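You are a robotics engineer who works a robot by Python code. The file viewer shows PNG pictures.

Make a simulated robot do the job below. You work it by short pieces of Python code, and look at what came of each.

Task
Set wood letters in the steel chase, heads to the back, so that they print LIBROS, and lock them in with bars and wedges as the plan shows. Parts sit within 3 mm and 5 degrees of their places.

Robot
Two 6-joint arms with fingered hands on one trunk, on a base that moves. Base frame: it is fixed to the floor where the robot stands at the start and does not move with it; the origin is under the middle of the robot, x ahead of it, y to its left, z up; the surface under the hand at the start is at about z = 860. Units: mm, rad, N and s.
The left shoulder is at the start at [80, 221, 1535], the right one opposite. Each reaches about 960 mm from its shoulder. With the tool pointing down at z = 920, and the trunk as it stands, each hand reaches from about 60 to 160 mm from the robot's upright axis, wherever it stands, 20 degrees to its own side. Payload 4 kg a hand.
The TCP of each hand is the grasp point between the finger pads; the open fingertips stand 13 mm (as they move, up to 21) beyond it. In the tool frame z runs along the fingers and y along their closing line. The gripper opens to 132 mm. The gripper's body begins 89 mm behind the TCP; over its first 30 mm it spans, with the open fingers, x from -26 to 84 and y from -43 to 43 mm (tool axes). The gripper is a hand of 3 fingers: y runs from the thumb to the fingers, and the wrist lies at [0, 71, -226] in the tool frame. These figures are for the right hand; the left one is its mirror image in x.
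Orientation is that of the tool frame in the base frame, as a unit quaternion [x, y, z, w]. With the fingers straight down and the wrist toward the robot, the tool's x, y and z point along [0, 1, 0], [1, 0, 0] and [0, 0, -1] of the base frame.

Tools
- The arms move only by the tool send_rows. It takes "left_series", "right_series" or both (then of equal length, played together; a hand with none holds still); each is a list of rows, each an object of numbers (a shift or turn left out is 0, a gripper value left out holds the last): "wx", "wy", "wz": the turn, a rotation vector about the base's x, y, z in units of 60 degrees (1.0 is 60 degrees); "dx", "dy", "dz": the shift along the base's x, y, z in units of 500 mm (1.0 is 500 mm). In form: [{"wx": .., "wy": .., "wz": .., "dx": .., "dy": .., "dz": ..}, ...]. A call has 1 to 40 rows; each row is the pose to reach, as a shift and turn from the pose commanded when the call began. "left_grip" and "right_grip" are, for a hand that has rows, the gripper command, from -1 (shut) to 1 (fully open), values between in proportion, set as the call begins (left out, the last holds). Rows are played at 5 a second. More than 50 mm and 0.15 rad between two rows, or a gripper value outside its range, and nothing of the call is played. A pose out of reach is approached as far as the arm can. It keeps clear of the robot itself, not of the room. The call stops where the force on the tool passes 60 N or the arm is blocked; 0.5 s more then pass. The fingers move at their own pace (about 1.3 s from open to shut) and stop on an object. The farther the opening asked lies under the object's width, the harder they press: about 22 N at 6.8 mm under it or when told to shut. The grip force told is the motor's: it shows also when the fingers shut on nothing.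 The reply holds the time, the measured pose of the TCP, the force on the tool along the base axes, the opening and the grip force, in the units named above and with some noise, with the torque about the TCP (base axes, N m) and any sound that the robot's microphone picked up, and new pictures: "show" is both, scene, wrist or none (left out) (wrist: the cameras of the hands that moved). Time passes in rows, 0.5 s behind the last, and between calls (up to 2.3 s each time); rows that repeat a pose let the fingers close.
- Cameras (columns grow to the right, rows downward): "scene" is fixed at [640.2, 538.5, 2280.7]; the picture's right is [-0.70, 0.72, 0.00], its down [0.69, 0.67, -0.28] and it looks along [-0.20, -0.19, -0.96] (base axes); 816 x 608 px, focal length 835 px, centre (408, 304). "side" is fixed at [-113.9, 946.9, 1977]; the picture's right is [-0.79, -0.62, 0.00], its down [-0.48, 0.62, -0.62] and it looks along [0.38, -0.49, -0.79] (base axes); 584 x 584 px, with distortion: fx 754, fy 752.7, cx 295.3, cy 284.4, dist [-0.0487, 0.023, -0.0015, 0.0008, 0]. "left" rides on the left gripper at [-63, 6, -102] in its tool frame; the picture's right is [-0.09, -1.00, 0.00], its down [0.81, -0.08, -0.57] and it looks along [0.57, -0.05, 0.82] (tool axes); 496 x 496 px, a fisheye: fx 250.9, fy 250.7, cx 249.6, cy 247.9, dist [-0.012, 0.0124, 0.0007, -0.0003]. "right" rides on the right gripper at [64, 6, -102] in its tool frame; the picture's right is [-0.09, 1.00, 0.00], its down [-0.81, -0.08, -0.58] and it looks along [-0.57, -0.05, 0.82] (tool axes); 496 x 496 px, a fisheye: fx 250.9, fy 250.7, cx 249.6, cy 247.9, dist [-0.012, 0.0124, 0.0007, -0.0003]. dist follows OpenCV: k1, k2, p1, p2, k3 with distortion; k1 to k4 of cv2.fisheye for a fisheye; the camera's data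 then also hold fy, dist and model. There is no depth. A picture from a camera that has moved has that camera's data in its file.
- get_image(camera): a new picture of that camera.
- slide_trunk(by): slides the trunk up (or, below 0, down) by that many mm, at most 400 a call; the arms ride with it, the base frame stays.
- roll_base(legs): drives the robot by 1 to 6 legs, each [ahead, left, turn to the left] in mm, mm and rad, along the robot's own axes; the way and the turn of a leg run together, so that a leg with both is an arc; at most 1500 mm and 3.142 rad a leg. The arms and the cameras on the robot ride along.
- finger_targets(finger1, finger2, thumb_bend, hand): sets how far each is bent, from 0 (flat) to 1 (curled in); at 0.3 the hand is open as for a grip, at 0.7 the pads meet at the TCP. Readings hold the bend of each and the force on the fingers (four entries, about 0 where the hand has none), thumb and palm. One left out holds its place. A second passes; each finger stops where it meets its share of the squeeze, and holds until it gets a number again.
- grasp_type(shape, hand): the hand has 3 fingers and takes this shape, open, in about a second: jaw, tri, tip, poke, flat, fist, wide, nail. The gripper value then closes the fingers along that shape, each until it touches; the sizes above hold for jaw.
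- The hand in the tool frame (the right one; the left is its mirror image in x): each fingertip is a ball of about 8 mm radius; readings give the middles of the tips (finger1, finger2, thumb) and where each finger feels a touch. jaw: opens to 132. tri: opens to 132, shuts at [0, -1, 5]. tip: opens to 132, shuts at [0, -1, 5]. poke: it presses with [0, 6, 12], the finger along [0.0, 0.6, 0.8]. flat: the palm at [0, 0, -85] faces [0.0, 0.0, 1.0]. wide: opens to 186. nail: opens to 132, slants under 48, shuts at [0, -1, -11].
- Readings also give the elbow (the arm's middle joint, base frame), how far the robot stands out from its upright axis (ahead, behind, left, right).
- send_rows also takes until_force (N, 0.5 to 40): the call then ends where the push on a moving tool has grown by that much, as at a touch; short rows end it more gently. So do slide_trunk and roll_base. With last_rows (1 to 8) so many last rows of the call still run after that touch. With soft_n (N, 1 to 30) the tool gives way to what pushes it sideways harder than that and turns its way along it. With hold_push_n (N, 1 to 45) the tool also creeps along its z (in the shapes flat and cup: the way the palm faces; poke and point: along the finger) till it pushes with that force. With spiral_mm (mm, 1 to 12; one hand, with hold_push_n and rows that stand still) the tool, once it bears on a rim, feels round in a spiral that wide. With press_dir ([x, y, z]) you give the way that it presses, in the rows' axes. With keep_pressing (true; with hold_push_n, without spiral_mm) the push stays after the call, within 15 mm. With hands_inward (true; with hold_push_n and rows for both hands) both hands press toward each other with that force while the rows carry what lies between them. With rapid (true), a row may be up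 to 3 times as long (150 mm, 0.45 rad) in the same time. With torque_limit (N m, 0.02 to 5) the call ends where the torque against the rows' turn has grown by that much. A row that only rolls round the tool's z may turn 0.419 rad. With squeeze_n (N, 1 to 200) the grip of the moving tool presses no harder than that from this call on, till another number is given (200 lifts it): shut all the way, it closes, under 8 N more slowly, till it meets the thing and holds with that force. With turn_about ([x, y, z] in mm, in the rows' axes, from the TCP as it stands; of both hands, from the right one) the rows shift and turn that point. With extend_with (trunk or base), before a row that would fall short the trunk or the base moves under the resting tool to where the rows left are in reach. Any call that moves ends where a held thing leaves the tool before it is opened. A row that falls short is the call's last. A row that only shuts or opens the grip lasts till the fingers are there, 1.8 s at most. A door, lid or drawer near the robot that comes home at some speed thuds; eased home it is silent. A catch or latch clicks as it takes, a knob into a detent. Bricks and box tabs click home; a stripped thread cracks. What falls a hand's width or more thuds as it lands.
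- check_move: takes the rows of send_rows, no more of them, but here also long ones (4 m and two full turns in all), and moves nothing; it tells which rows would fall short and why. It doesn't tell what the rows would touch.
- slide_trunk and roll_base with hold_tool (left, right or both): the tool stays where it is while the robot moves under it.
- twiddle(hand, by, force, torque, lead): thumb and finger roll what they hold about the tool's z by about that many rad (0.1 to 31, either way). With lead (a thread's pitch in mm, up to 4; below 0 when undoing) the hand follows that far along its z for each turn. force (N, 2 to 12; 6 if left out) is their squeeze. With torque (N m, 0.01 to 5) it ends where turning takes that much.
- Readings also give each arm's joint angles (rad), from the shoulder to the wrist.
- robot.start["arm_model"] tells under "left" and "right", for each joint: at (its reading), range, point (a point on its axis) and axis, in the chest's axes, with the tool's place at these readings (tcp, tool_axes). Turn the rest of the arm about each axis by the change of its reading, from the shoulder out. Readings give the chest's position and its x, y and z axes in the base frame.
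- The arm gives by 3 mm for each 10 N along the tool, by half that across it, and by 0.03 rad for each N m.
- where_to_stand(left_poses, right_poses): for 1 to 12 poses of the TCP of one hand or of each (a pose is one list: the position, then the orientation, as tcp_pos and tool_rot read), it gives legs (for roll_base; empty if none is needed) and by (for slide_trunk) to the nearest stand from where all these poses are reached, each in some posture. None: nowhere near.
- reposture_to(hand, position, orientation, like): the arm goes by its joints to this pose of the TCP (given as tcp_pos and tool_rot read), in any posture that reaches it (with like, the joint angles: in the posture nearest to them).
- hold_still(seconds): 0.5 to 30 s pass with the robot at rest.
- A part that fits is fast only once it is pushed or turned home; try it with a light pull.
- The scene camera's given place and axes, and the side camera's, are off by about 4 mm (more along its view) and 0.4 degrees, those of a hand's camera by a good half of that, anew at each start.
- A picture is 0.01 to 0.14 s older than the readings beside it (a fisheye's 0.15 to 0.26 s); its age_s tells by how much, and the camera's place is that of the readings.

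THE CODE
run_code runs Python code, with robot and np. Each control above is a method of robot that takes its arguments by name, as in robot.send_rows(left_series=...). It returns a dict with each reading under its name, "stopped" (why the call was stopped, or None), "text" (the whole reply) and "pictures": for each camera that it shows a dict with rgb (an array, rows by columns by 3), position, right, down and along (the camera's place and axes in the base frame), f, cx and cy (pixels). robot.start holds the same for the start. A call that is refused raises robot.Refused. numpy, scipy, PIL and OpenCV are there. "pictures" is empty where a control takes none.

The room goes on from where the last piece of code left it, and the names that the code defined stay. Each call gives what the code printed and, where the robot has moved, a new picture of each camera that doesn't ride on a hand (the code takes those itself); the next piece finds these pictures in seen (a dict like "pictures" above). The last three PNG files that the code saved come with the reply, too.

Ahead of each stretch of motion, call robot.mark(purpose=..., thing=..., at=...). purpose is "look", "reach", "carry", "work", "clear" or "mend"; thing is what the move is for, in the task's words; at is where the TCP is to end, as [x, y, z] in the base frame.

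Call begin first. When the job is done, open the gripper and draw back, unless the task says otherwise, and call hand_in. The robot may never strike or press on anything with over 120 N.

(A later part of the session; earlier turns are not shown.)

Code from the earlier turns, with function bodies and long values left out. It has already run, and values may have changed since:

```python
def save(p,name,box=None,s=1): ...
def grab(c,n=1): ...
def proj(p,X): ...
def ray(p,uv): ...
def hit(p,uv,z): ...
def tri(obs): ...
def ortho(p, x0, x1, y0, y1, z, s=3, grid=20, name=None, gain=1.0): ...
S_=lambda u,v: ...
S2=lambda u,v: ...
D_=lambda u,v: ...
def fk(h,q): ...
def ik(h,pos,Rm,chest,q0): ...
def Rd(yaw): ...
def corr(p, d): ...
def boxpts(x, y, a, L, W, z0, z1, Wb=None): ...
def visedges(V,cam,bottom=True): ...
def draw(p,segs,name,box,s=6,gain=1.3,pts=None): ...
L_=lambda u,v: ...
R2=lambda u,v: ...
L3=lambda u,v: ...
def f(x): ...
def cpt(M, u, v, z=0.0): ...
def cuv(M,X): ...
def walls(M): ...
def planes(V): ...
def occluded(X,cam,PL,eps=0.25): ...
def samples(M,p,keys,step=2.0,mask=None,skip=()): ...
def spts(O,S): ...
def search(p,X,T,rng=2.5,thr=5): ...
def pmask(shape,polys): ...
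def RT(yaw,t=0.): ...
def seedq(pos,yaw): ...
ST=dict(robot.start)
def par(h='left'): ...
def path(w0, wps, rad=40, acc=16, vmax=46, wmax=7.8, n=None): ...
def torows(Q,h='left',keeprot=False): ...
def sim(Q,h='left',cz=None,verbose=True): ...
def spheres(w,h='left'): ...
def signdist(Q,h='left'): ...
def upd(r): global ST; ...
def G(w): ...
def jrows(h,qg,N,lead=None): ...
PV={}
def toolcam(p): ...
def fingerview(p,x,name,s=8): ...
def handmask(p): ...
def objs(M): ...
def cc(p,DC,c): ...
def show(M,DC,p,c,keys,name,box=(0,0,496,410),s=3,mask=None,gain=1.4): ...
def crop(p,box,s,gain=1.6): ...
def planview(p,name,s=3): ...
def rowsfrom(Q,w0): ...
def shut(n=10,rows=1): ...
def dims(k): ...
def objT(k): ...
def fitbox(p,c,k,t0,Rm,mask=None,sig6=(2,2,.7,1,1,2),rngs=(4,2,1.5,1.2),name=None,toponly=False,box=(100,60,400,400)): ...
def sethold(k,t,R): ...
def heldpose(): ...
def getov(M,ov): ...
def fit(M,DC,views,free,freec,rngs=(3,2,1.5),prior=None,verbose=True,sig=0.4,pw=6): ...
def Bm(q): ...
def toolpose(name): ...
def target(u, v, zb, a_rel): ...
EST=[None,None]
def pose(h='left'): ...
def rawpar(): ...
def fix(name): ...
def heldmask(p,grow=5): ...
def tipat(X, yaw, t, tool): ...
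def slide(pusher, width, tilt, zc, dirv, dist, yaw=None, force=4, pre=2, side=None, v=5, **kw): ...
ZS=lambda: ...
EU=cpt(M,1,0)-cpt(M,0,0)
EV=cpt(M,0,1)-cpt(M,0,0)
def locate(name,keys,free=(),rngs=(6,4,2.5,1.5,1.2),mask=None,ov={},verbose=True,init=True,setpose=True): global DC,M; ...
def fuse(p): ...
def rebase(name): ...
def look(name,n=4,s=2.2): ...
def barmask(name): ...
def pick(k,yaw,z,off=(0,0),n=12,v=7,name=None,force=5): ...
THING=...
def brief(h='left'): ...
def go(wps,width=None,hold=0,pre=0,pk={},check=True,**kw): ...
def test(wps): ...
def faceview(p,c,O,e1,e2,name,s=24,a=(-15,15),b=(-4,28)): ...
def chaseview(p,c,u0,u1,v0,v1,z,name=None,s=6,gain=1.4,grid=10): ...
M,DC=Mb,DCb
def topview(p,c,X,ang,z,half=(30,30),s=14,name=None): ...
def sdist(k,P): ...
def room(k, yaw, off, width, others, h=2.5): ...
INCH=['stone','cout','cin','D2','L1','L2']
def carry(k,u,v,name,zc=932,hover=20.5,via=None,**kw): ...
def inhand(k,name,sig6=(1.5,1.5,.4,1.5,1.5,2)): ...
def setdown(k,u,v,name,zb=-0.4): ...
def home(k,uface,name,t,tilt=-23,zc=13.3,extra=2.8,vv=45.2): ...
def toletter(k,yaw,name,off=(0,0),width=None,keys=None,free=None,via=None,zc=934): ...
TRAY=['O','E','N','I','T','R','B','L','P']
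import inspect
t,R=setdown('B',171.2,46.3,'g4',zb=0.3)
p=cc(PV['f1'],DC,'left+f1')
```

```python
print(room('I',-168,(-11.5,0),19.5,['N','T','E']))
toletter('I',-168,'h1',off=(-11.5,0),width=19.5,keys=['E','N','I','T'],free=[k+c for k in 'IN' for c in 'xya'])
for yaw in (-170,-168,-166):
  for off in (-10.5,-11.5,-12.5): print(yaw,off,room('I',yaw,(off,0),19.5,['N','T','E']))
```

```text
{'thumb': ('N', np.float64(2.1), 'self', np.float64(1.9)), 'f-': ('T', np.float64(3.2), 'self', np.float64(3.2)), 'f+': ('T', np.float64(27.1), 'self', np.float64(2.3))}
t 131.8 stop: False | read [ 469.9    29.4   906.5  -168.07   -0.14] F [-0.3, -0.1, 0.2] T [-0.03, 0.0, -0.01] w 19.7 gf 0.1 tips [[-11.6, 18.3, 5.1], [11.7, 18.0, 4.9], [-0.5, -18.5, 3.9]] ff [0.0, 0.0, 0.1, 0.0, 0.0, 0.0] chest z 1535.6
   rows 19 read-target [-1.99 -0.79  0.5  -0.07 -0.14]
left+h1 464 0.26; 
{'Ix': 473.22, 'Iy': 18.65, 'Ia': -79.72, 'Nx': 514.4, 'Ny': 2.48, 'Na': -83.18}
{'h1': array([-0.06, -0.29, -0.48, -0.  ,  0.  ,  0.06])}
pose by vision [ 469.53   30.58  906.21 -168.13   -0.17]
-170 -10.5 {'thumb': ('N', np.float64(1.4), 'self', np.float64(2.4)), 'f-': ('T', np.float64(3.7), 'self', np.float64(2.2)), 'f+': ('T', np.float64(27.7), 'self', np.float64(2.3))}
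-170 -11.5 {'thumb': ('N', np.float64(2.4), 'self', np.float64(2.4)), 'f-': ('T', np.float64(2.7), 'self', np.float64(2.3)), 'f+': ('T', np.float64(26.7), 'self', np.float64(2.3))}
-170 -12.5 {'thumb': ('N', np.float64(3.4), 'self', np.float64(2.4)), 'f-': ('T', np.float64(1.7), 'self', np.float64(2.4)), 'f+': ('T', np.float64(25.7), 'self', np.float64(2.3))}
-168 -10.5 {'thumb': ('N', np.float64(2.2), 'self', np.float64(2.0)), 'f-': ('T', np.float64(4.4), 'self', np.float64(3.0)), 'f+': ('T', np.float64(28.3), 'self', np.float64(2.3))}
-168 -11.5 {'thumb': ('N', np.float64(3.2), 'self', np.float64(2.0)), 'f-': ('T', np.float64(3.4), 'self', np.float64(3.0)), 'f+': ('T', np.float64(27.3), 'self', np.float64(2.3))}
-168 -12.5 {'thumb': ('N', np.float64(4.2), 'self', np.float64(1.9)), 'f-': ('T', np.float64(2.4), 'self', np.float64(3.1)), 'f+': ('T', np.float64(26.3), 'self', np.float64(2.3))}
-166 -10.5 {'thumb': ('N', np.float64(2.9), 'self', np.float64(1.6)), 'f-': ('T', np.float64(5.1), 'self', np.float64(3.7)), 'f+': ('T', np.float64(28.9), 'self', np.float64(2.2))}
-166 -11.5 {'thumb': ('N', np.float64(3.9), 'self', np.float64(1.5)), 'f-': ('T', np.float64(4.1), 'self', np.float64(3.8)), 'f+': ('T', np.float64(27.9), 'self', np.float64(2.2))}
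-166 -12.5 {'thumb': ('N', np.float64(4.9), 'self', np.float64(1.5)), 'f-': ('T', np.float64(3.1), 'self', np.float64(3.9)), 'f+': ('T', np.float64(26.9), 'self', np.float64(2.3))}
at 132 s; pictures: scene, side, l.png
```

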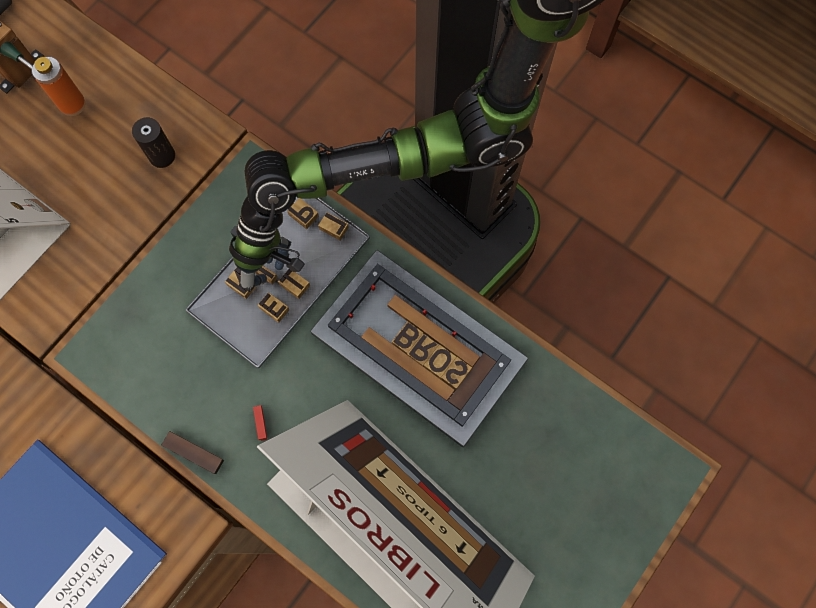

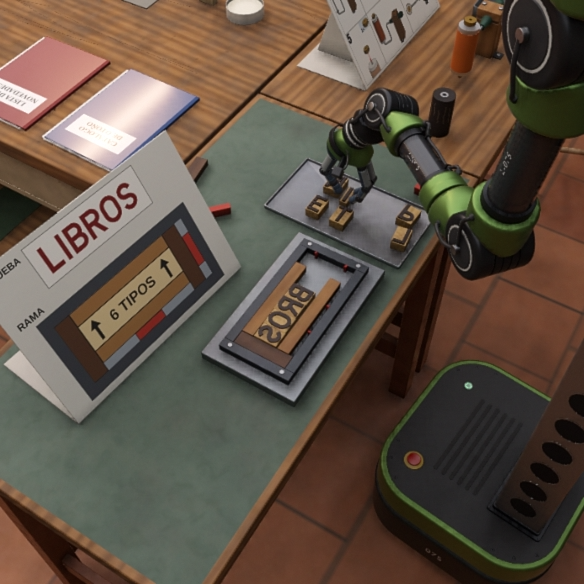

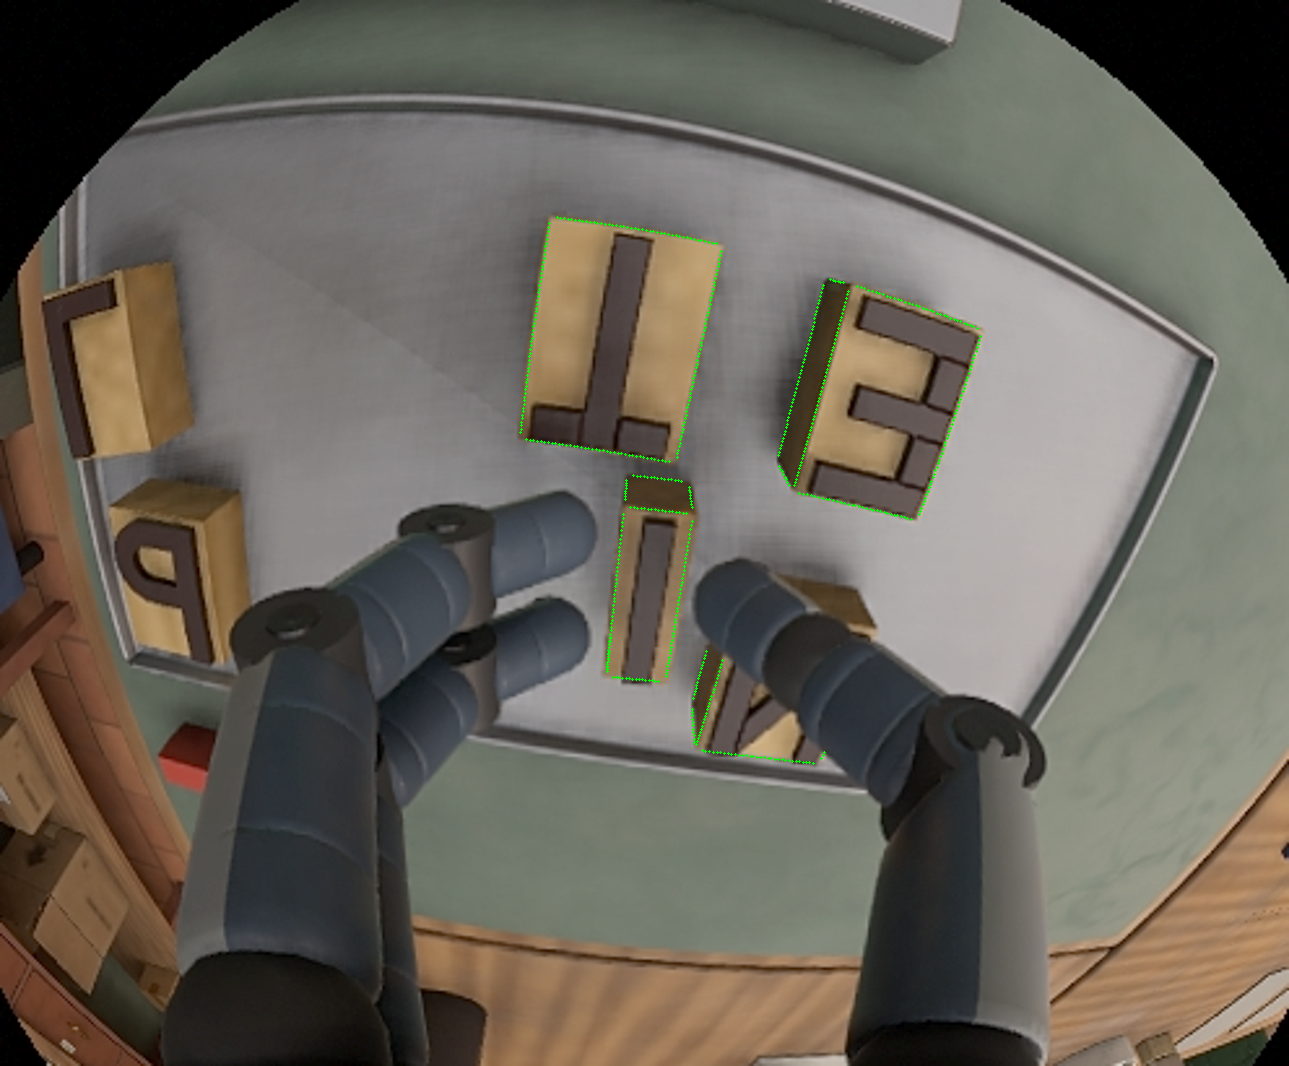

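```python
print(objT('I')[0])
pick('I',-168.3,884.5,off=(-10.7,0),n=10,name='h2',v=6)
sethold('I',*objT('I'))
locate('h2',['E','N','T'],mask=heldmask(PV['h2']),rngs=(4,2.5,1.5,1.2))
t,R=inhand('I','h2')
```

```text
[473.22  18.65 884.07]
t 133.3 stop: False | read [ 472.3    29.    883.4  -168.55   -0.16] F [-0.8, 0.5, 0.3] T [0.03, -0.03, 0.0] w 19.7 gf 0.1 tips [[-11.6, 18.3, 5.1], [11.7, 18.0, 4.9], [-0.5, -18.5, 3.9]] ff [0.0, 0.1, 0.0, 0.0, 0.0, 0.0] chest z 1535.6
   rows 4 read-target [ 1.25 -0.13 -1.1  -0.25 -0.16]
t 134.6 stop: False | read [ 472.4    29.    883.5  -168.55   -0.16] F [1.3, 0.8, 0.9] T [0.02, -0.01, 0.03] w 14.4 gf 9.9 tips [[-12.2, 14.1, 5.1], [12.3, 14.5, 4.7], [-0.4, -14.1, 3.2]] ff [4.3, 4.4, 0.0, 0.1, 8.6, 0.0] chest z 1535.6
   ['left_mean force: [-0.04, -0.15, 0.32]', 'left_touch: [[-11.2, 8.4, 5.3], [12.2, 7.8, 4.8], [-0.1, -7.9, 3.1]]']
in hand [10.7  -0.    0.43] axis yaw in tool 1.42 up [0.0, 0.0, -1.0]
left+h2 452 0.24; 
{}
{'h2': array([-0.67, -0.53, -0.78, -0.05, -0.01,  0.04])}
pose by vision [ 471.69   28.99  883.5  -168.55   -0.08]
fitbox I n 82 med 0.23 d [ 0.27  0.16 -0.    0.69  0.71  0.73]
in hand [10.97 -0.16  0.43] axis yaw in tool 0.68 up [0.012, 0.012, -1.0]
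I top uv [425.39  -7.17] foot uv [425.18  -7.42] foot z -16.5 yaw -85.88
at 135 s; pictures: scene, side, l.png
```

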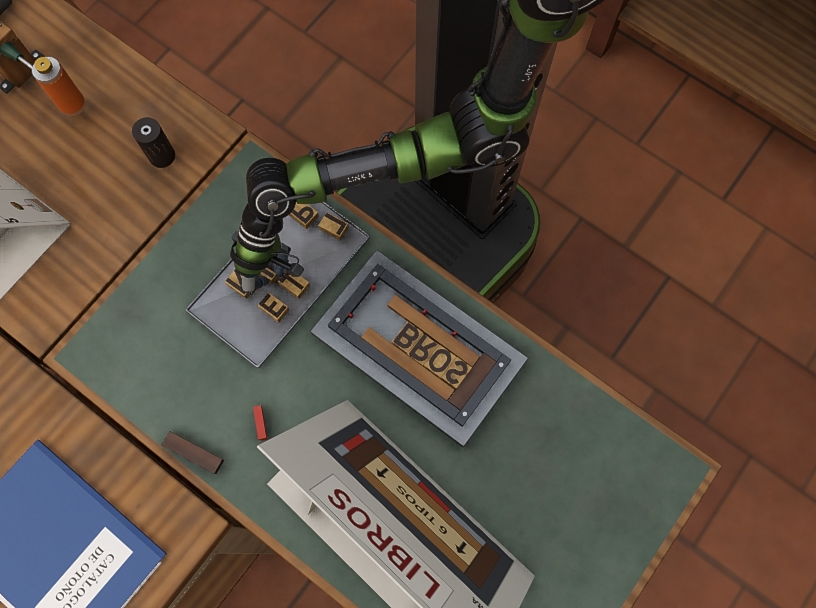

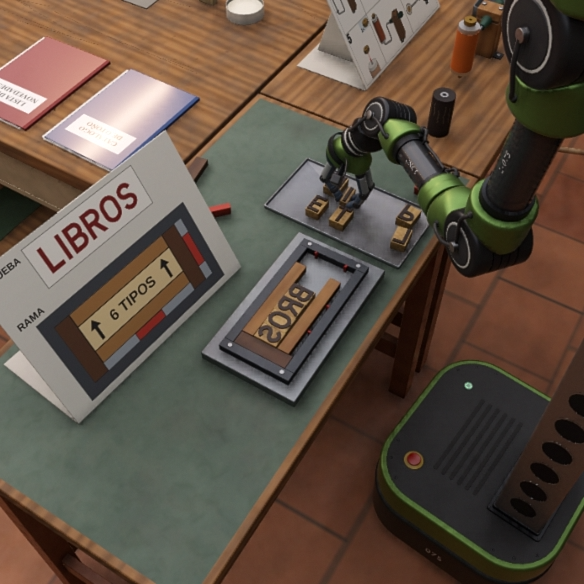

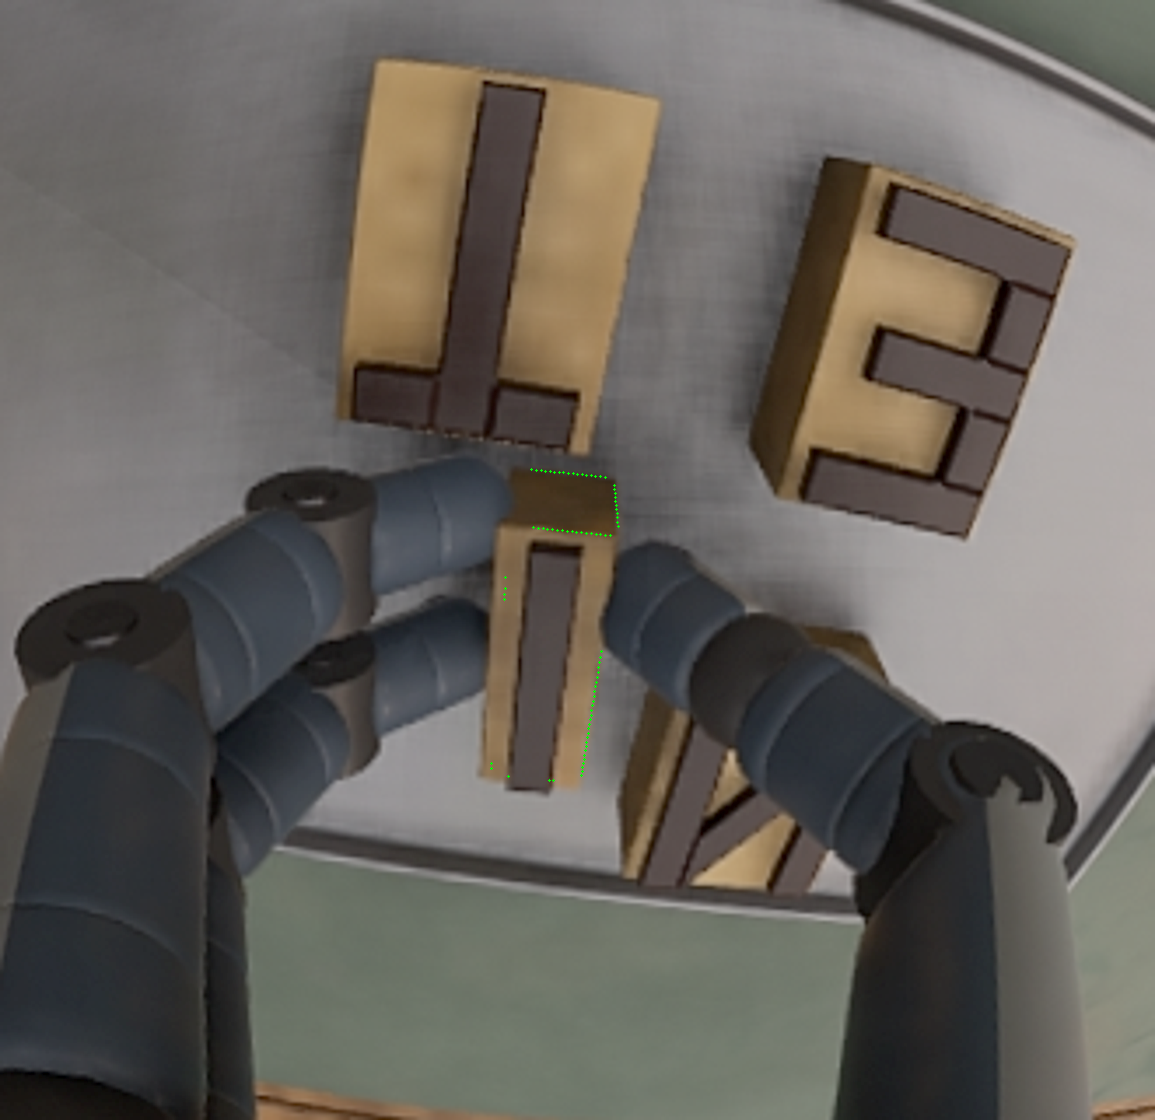

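```python
M['Iw']=16.0
t,R=inhand('I','h2')
TRAY.remove('I')
t,R=carry('I',204.6,46.3,'h3')
```

```text
fitbox I n 95 med 0.22 d [ 0.04 -0.73 -0.09  0.35  0.23  0.17]
in hand [11.    0.57  0.52] axis yaw in tool 0.51 up [0.016, 0.018, -1.0]
I top uv [425.48  -6.45] foot uv [425.19  -6.81] foot z -16.6 yaw -85.71
t 138.7 stop: False | read [385.7  230.6  920.9  -82.66  -0.26] F [-0.5, -0.3, 0.9] T [0.02, 0.02, 0.01] w 14.4 gf 10.4 tips [[-12.2, 14.1, 5.1], [12.3, 14.5, 4.7], [-0.4, -14.1, 3.2]] ff [4.3, 4.3, 0.0, 0.1, 8.6, 0.0] chest z 1535.0
   ['left_touch: [[-10.9, 8.0, 5.1], [11.5, 7.9, 5.0], [0.0, -7.5, 3.2]]']
   rows 17 read-target [ 1.34  0.03  0.26  0.18 -0.26]
left+h3 1201 0.32; 
{}
{'h3': array([ 0.89,  1.04, -0.45,  0.07, -0.1 ,  0.01])}
pose by vision [385.69 231.35 921.19 -82.77  -0.1 ]
fitbox I n 97 med 0.22 d [ 0.14 -0.19 -0.03  0.4   0.24 -0.34]
in hand [11.14  0.76  0.56] axis yaw in tool 0.85 up [0.02, 0.026, -0.999]
I top uv [204.16  44.75] foot uv [203.64  45.31] foot z 20.9 yaw -0.27
at 139 s; pictures: scene, side, l.png
```

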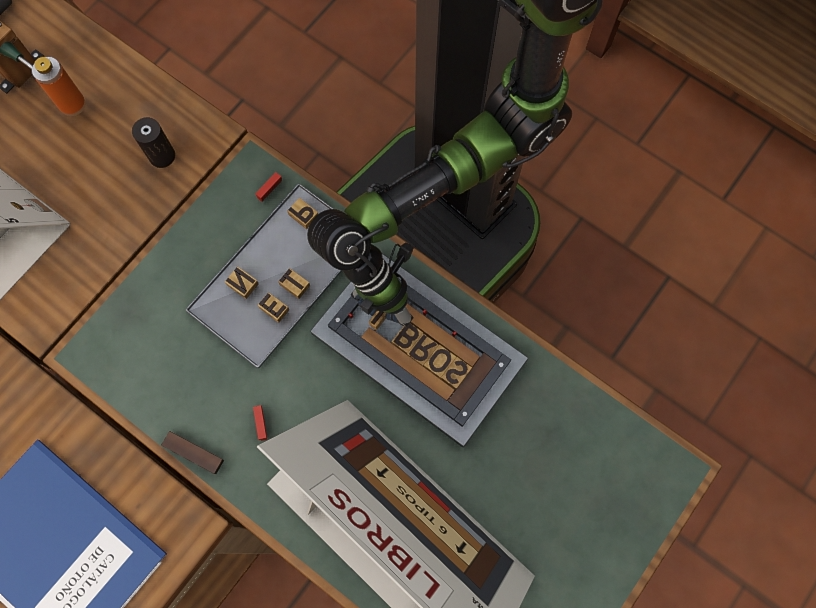

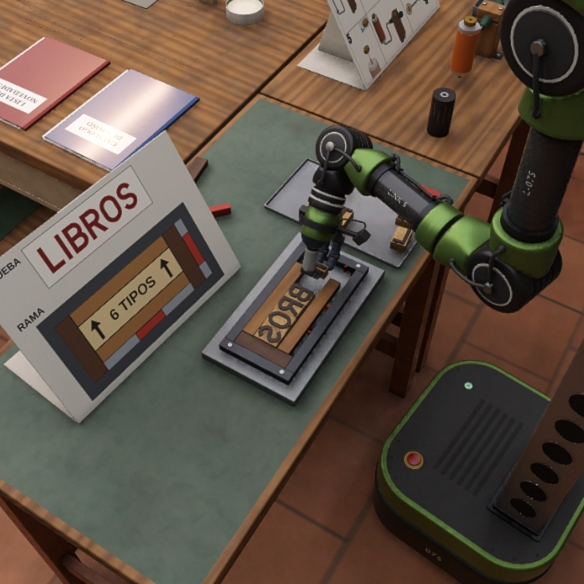

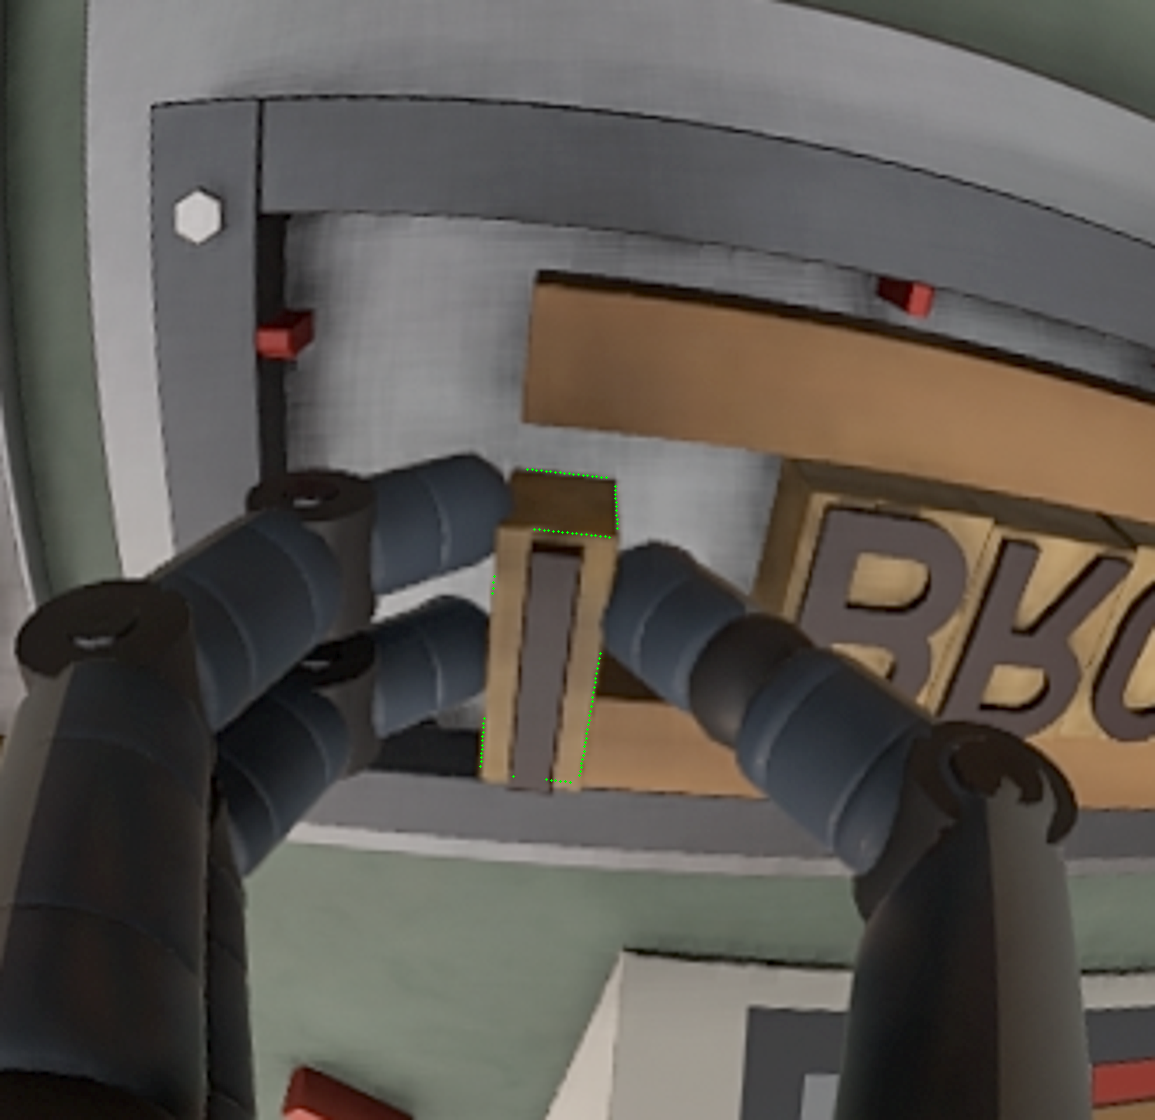

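```python
t,R=setdown('I',205.0,46.3,'h4',zb=0.2)
```

```text
t 140.2 stop: False | read [384.4  230.5  900.4  -82.32   0.24] F [0.0, -0.4, -0.3] T [-0.01, 0.0, -0.05] w 14.4 gf 9.7 tips [[-12.2, 14.1, 5.1], [12.3, 14.5, 4.7], [-0.4, -14.1, 3.2]] ff [4.3, 4.3, 0.0, 0.0, 8.5, 0.1] chest z 1535.0
   ['left_touch: [[-11.6, 8.2, 5.3], [12.4, 8.1, 4.7], [0.1, -7.6, 2.4]]']
   rows 4 read-target [0.15 0.21 0.03 0.19 0.24]
left+h4 1133 0.33; 
{}
{'h4': array([ 0.06,  0.54, -0.83,  0.03, -0.08,  0.  ])}
pose by vision [383.49 229.66 900.56 -82.37   0.33]
fitbox I n 85 med 0.27 d [ 0.36  0.23  0.05 -0.05 -1.4   0.34]
in hand [11.5   0.54  0.51] axis yaw in tool 0.54 up [-0.004, 0.024, -1.0]
I top uv [205.28  46.76] foot uv [204.92  46.64] foot z 0.5 yaw 0.44
at 140 s; pictures: scene, side, l.png
```

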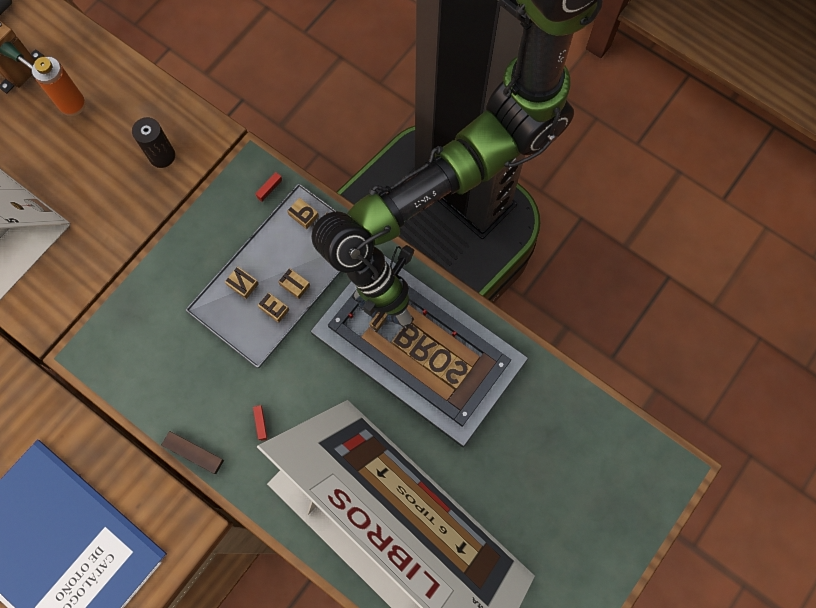

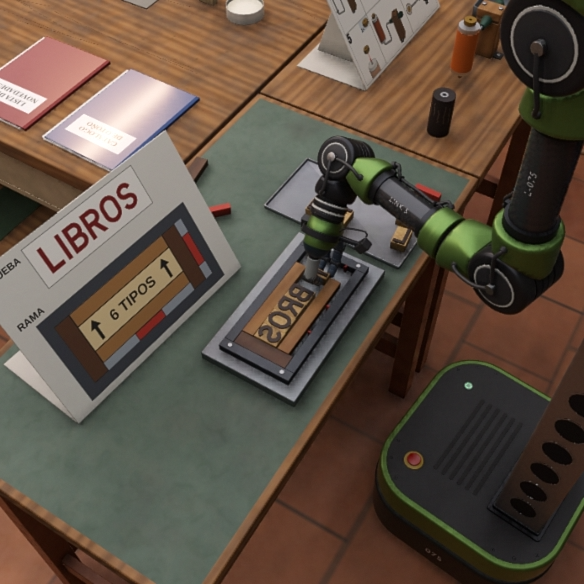

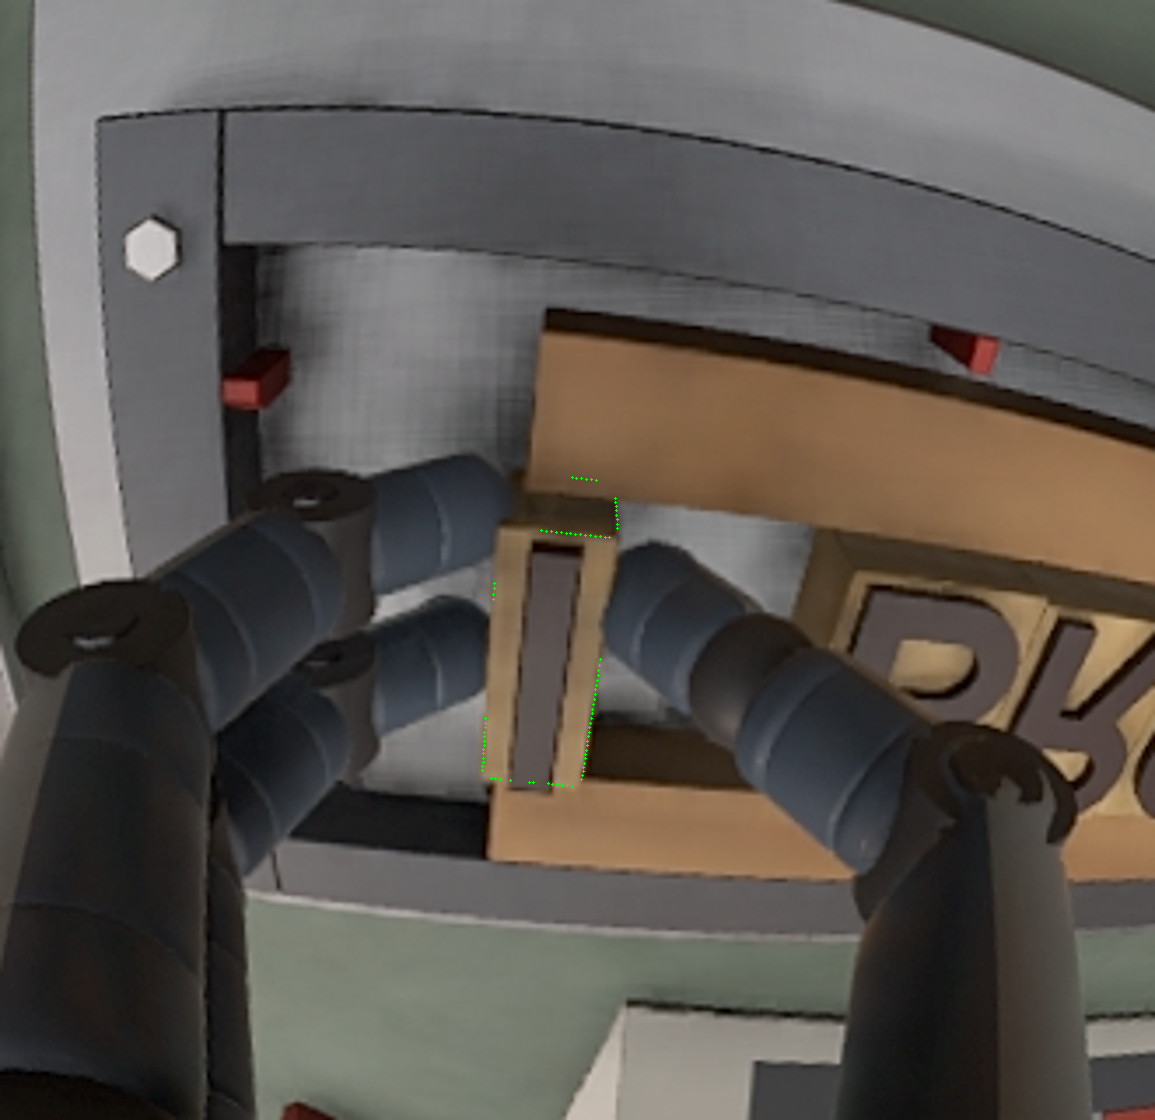

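```python
def home2(k,uface,name,wd,tilt,zc,lead,extra=2.6,vv=45.8,pre=3,v=6):
    w=par();yaw=M['ca']-90;tool=np.array([0,wd/2+8.0,5.2]);p0,Rc=pose();X0=p0+Rc@tool;uv=cuv(M,X0)
    dist=uv[0]-(uface+M[k+'w']+8.0)+extra;side=np.r_[EV[:2],0]*(vv-uv[1]);d=-np.r_[EU[:2],0];print('fingers at',uv,X0[2]-ZS(),'dist',dist)
    wps=[]
    for f in (1/3,2/3,1):
        X=X0+side*f+d*lead*f*f;X[2]=X0[2]+(ZS()+zc-X0[2])*f*f;wps.append((*tipat(X,w[3]+(yaw-w[3])*f,tilt*f,tool),30,3))
    X=X0+side+d*dist;X[2]=ZS()+zc;wps.append((*tipat(X,yaw,tilt,tool),v))
    robot.mark(purpose='work',thing=THING[k],at=np.round(wps[-1][:3]).tolist())
    r=go(wps,width=wd,pre=pre,until_force=4)
    p0,R=pose();X=p0+R@tool;print('pusher at uv',cuv(M,X),'z',X[2]-ZS())
    p=look(name);c=cpt(M,uface+M[k+'w']/2,46.3);M.update({k+'x':c[0],k+'y':c[1],k+'a':M['ca'],k+'z':1.})
    locate(name,INCH,rngs=(4,2.5,1.5,1.2));INCH.append(k)
    locate(name,INCH,[k+'x',k+'y',k+'a'],rngs=(3,2,1.2),init=False);print(k,'at',cuv(M,[M[k+'x'],M[k+'y']]),'yaw',M[k+'a']-M['ca'])
    show(M,DC,p,'left+'+name,INCH,'l.png',s=2.6,mask=handmask(p))
home2('I',163.5,'h5',40,-23,13.2,9,vv=46.3)
```

```text
fingers at [232.96  57.78] 15.336437823290453 dist 48.0605666003996
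t 144.9 stop: False | read [391.5  273.4  909.5  -83.09 -22.89] F [0.0, -1.0, 0.5] T [-0.01, 0.01, 0.03] w 39.4 gf 0.1 tips [[-11.8, 29.2, 5.4], [12.6, 29.4, 5.1], [-0.5, -29.3, 5.0]] ff [0.9, 1.0, 0.1, 0.0, 0.0, 0.1] chest z 1534.7
   ['left_touch: [[-12.3, 21.3, 8.0], [11.3, 21.7, 8.1], -]']
   rows 16 read-target [ 1.19 -1.13  0.39  0.25  0.11]
pusher at uv [184.9   46.31] z 13.200000000000045
left+h5 1330 0.36; 
{}
{'h5': array([ 0.08,  0.25,  0.27, -0.01, -0.08,  0.11])}
pose by vision [391.35 273.74 909.58 -83.32 -22.85]
left+h5 1425 0.35; 
{'Ix': 390.96, 'Iy': 263.85, 'Ia': 6.01}
{'h5': array([-0.35,  0.2 ,  0.29, -0.02, -0.02,  0.15])}
pose by vision [391.39 273.48 909.44 -83.33 -22.93]
I at [171.84  46.9 ] yaw -0.6449913474460027
at 145 s; pictures: scene, side, l.png
```

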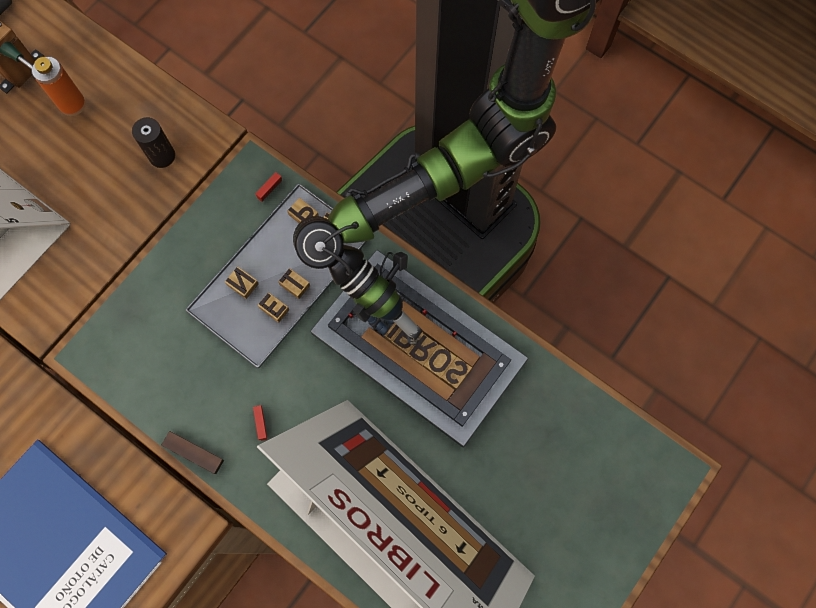

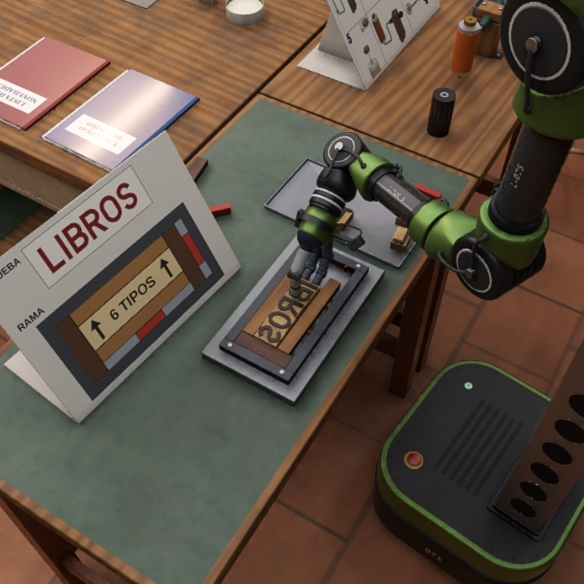

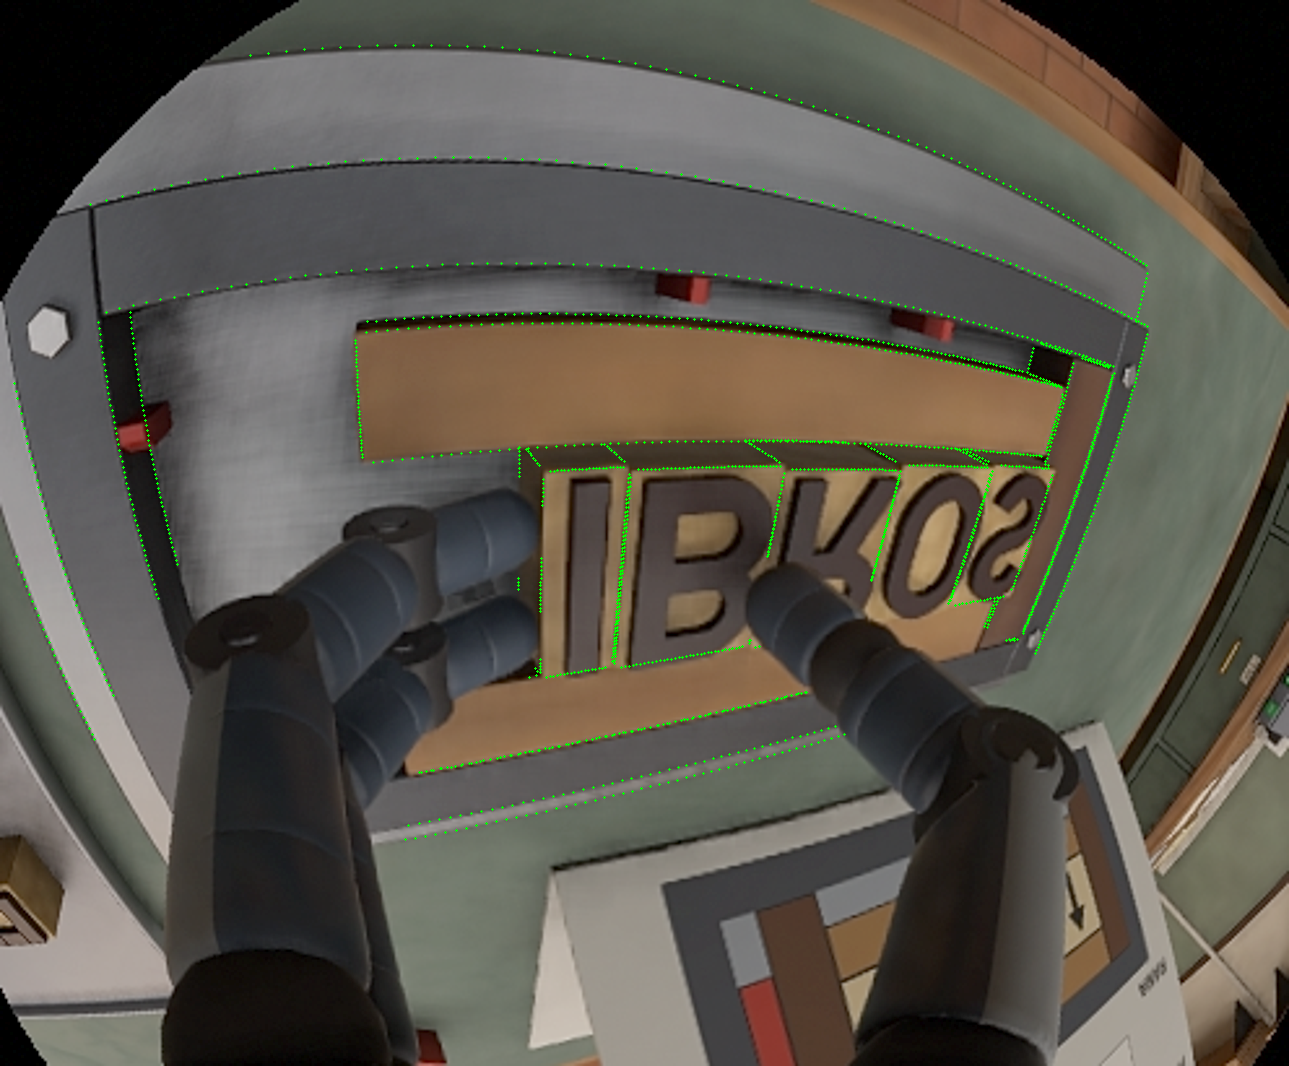

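```python
M['Lw']=30.0
print(room('L',-166.5,(0,0),39,['P']))
try:
    toletter('L',-166.5,'i1',width=39,keys=['L','P','T','E'],free=['Lx','Ly','La','Lw'])
except AssertionError as e: print(e)
```

```text
{'thumb': ('P', np.float64(33.2), 'self', np.float64(4.3)), 'f-': ('P', np.float64(44.4), 'self', np.float64(4.3)), 'f+': ('P', np.float64(23.9), 'self', np.float64(4.3))}
t 149.0 stop: False | read [ 323.8    48.    906.1  -166.35   -0.27] F [-0.1, 0.1, -0.2] T [0.01, 0.02, -0.03] w 38.5 gf 0.0 tips [[-11.7, 28.0, 4.9], [12.0, 28.0, 4.5], [-0.5, -29.3, 5.0]] ff [0.0, 0.0, 0.0, 0.0, 0.0, 0.0] chest z 1534.6
   rows 18 read-target [-2.65  1.63  0.1   0.15 -0.27]
left+i1 528 0.22; 
{'Lx': 326.44, 'Ly': 45.73, 'La': -76.55, 'Lw': 29.94}
{'i1': array([ 0.58, -0.57, -1.38,  0.03,  0.05,  0.08])}
pose by vision [ 323.6    49.26  906.19 -166.43   -0.29]
at 149 s; pictures: scene, side, l.png
```

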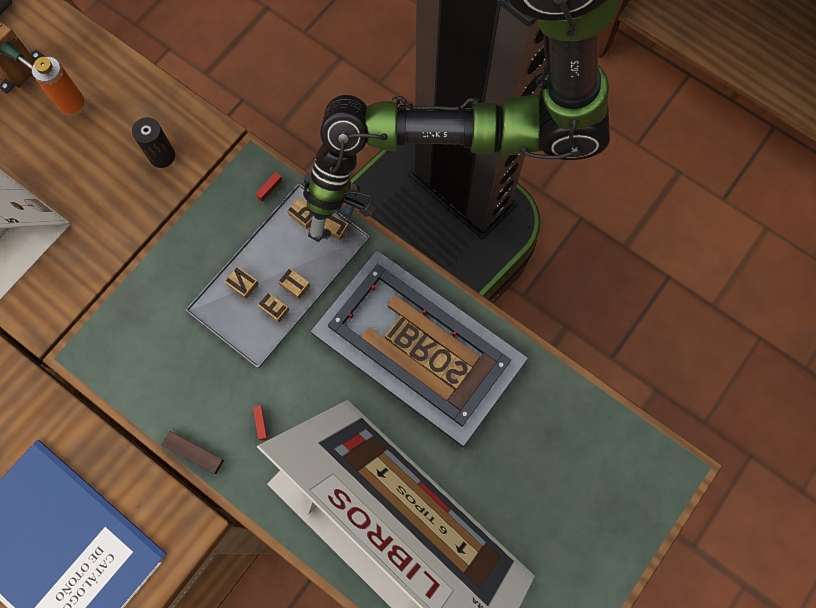

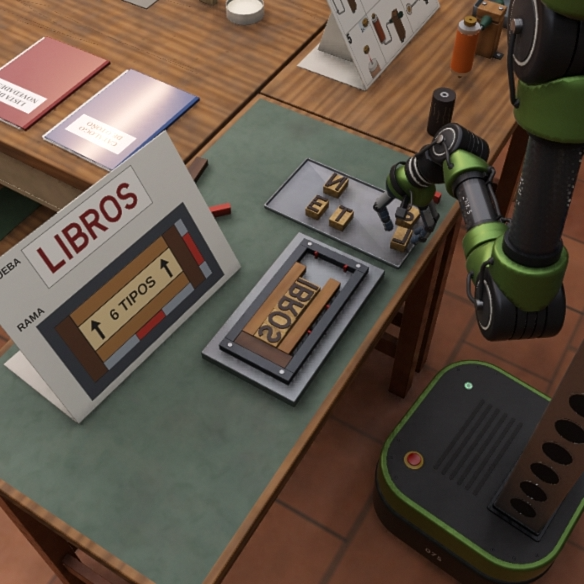

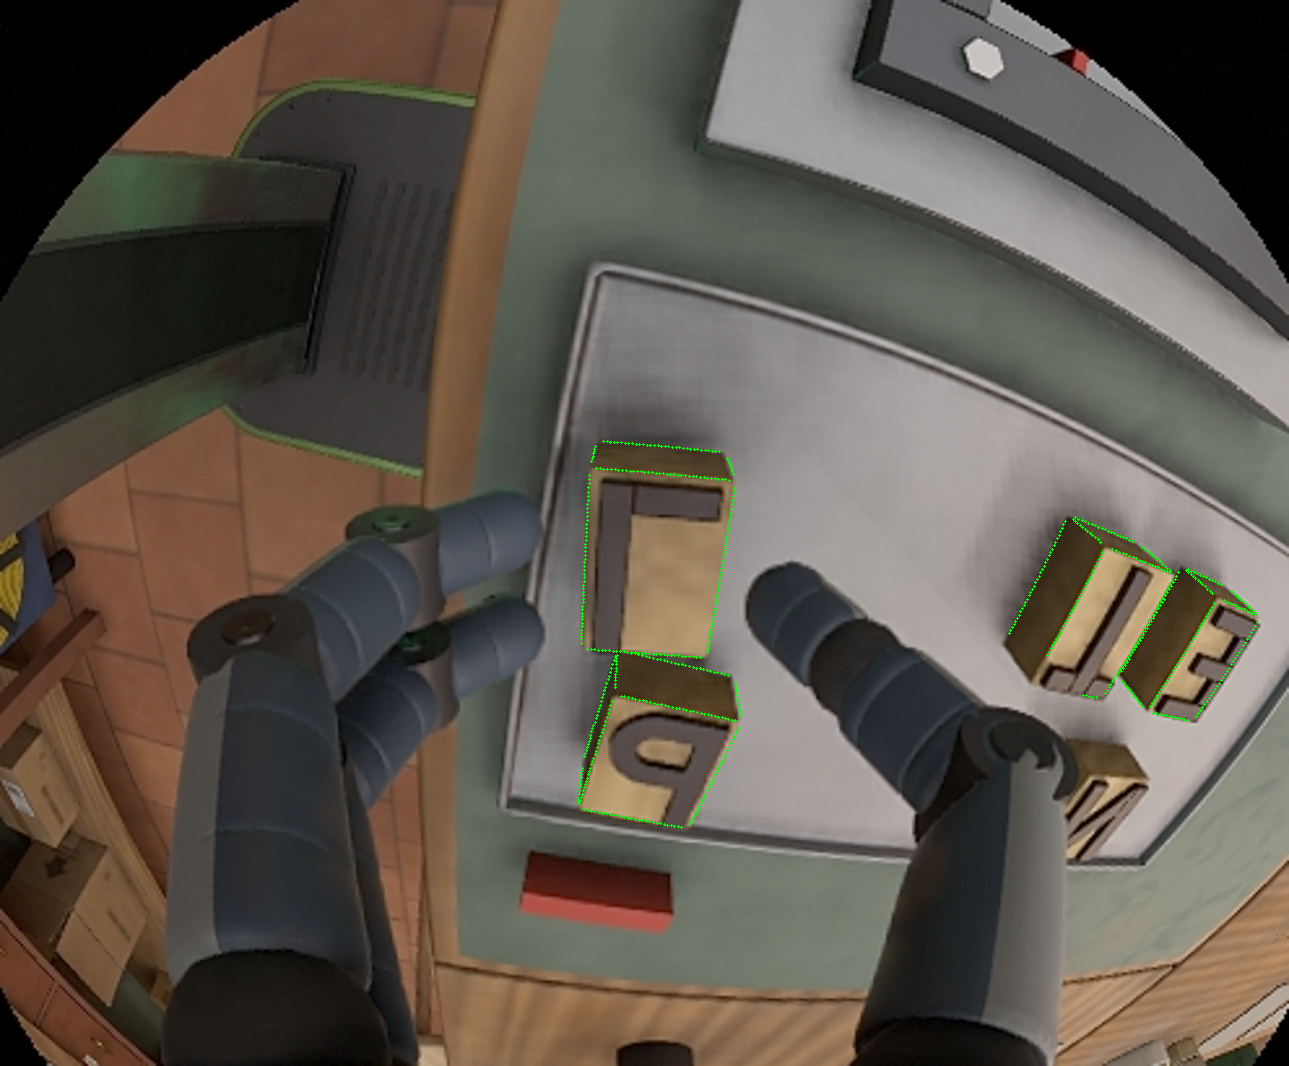

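```python
pick('L',-166.55,885.3,n=11,name='i2',v=6)
sethold('L',*objT('L'));TRAY.remove('L')
locate('i2',['P','T','E'],mask=heldmask(PV['i2']),rngs=(4,2.5,1.5,1.2))
t,R=inhand('L','i2')
assert 25<ST['left_opening']<31 if 'left_opening' in ST else True
t,R=carry('L',216.4,46.3,'i3')
```

```text
t 150.3 stop: False | read [ 327.4    45.    886.   -166.35    0.39] F [-0.1, -0.9, 0.5] T [0.0, -0.04, 0.04] w 38.5 gf 0.1 tips [[-11.7, 28.0, 4.9], [12.0, 28.0, 4.5], [-0.5, -29.3, 5.0]] ff [0.0, 0.0, 0.0, 0.1, 0.0, 0.1] chest z 1534.6
   rows 4 read-target [ 0.96 -0.73  0.7   0.2   0.39]
t 151.6 stop: False | read [ 327.4    45.1   886.   -166.35    0.23] F [0.0, 0.1, -0.3] T [0.03, 0.01, 0.01] w 26.1 gf 10.8 tips [[-11.9, 21.3, 5.3], [11.8, 20.8, 5.2], [-0.6, -21.6, 3.2]] ff [5.6, 5.3, 0.0, 0.0, 10.8, 0.0] chest z 1534.6
   ['left_mean force: [-0.22, 0.06, 0.14]', 'left_touch: [[-12.1, 15.9, 5.2], [10.3, 14.8, 4.8], [0.5, -14.2, 3.8]]']
in hand [0.   0.   1.23] axis yaw in tool -0.00 up [0.0, 0.0, -1.0]
left+i2 339 0.21; 
{}
{'i2': array([-0.22, -0.89,  0.66,  0.03, -0.04,  0.1 ])}
pose by vision [ 327.53   44.8   884.1  -166.45    0.24]
fitbox L n 166 med 0.30 d [-0.8  -0.45  0.53  0.17 -0.53  0.2 ]
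in hand [-0.8   0.45  0.7 ] axis yaw in tool -0.20 up [-0.009, 0.003, -1.0]
L top uv [381.34 135.82] foot uv [381.5  135.82] foot z -16.2 yaw -82.90
t 155.3 stop: False | read [399.1  219.1  922.1  -83.93  -0.2 ] F [0.5, 0.1, 0.1] T [-0.02, -0.03, 0.01] w 26.1 gf 10.7 tips [[-11.9, 21.3, 5.3], [11.8, 20.8, 5.2], [-0.1, -20.9, 4.0]] ff [5.0, 6.1, 0.0, 0.1, 11.0, 0.0] chest z 1534.2
   ['left_touch: [[-12.2, 14.9, 4.9], [10.9, 15.4, 5.2], [-0.5, -14.6, 4.1]]']
   rows 16 read-target [ 1.65 -1.1   1.29 -0.38 -0.2 ]
left+i3 1275 0.32; 
{}
{'i3': array([-0.25,  1.47, -1.19,  0.04, -0.11,  0.03])}
pose by vision [399.12 218.53 923.18 -84.    -0.1 ]
fitbox L n 166 med 0.25 d [-0.05  0.09  0.32 -0.27 -0.29 -0.03]
in hand [-0.85  0.36  0.38] axis yaw in tool -0.17 up [-0.014, -0.002, -1.0]
L top uv [218.15  44.89] foot uv [218.16  44.44] foot z 23.2 yaw -0.49
at 155 s; pictures: scene, side, l.png
```

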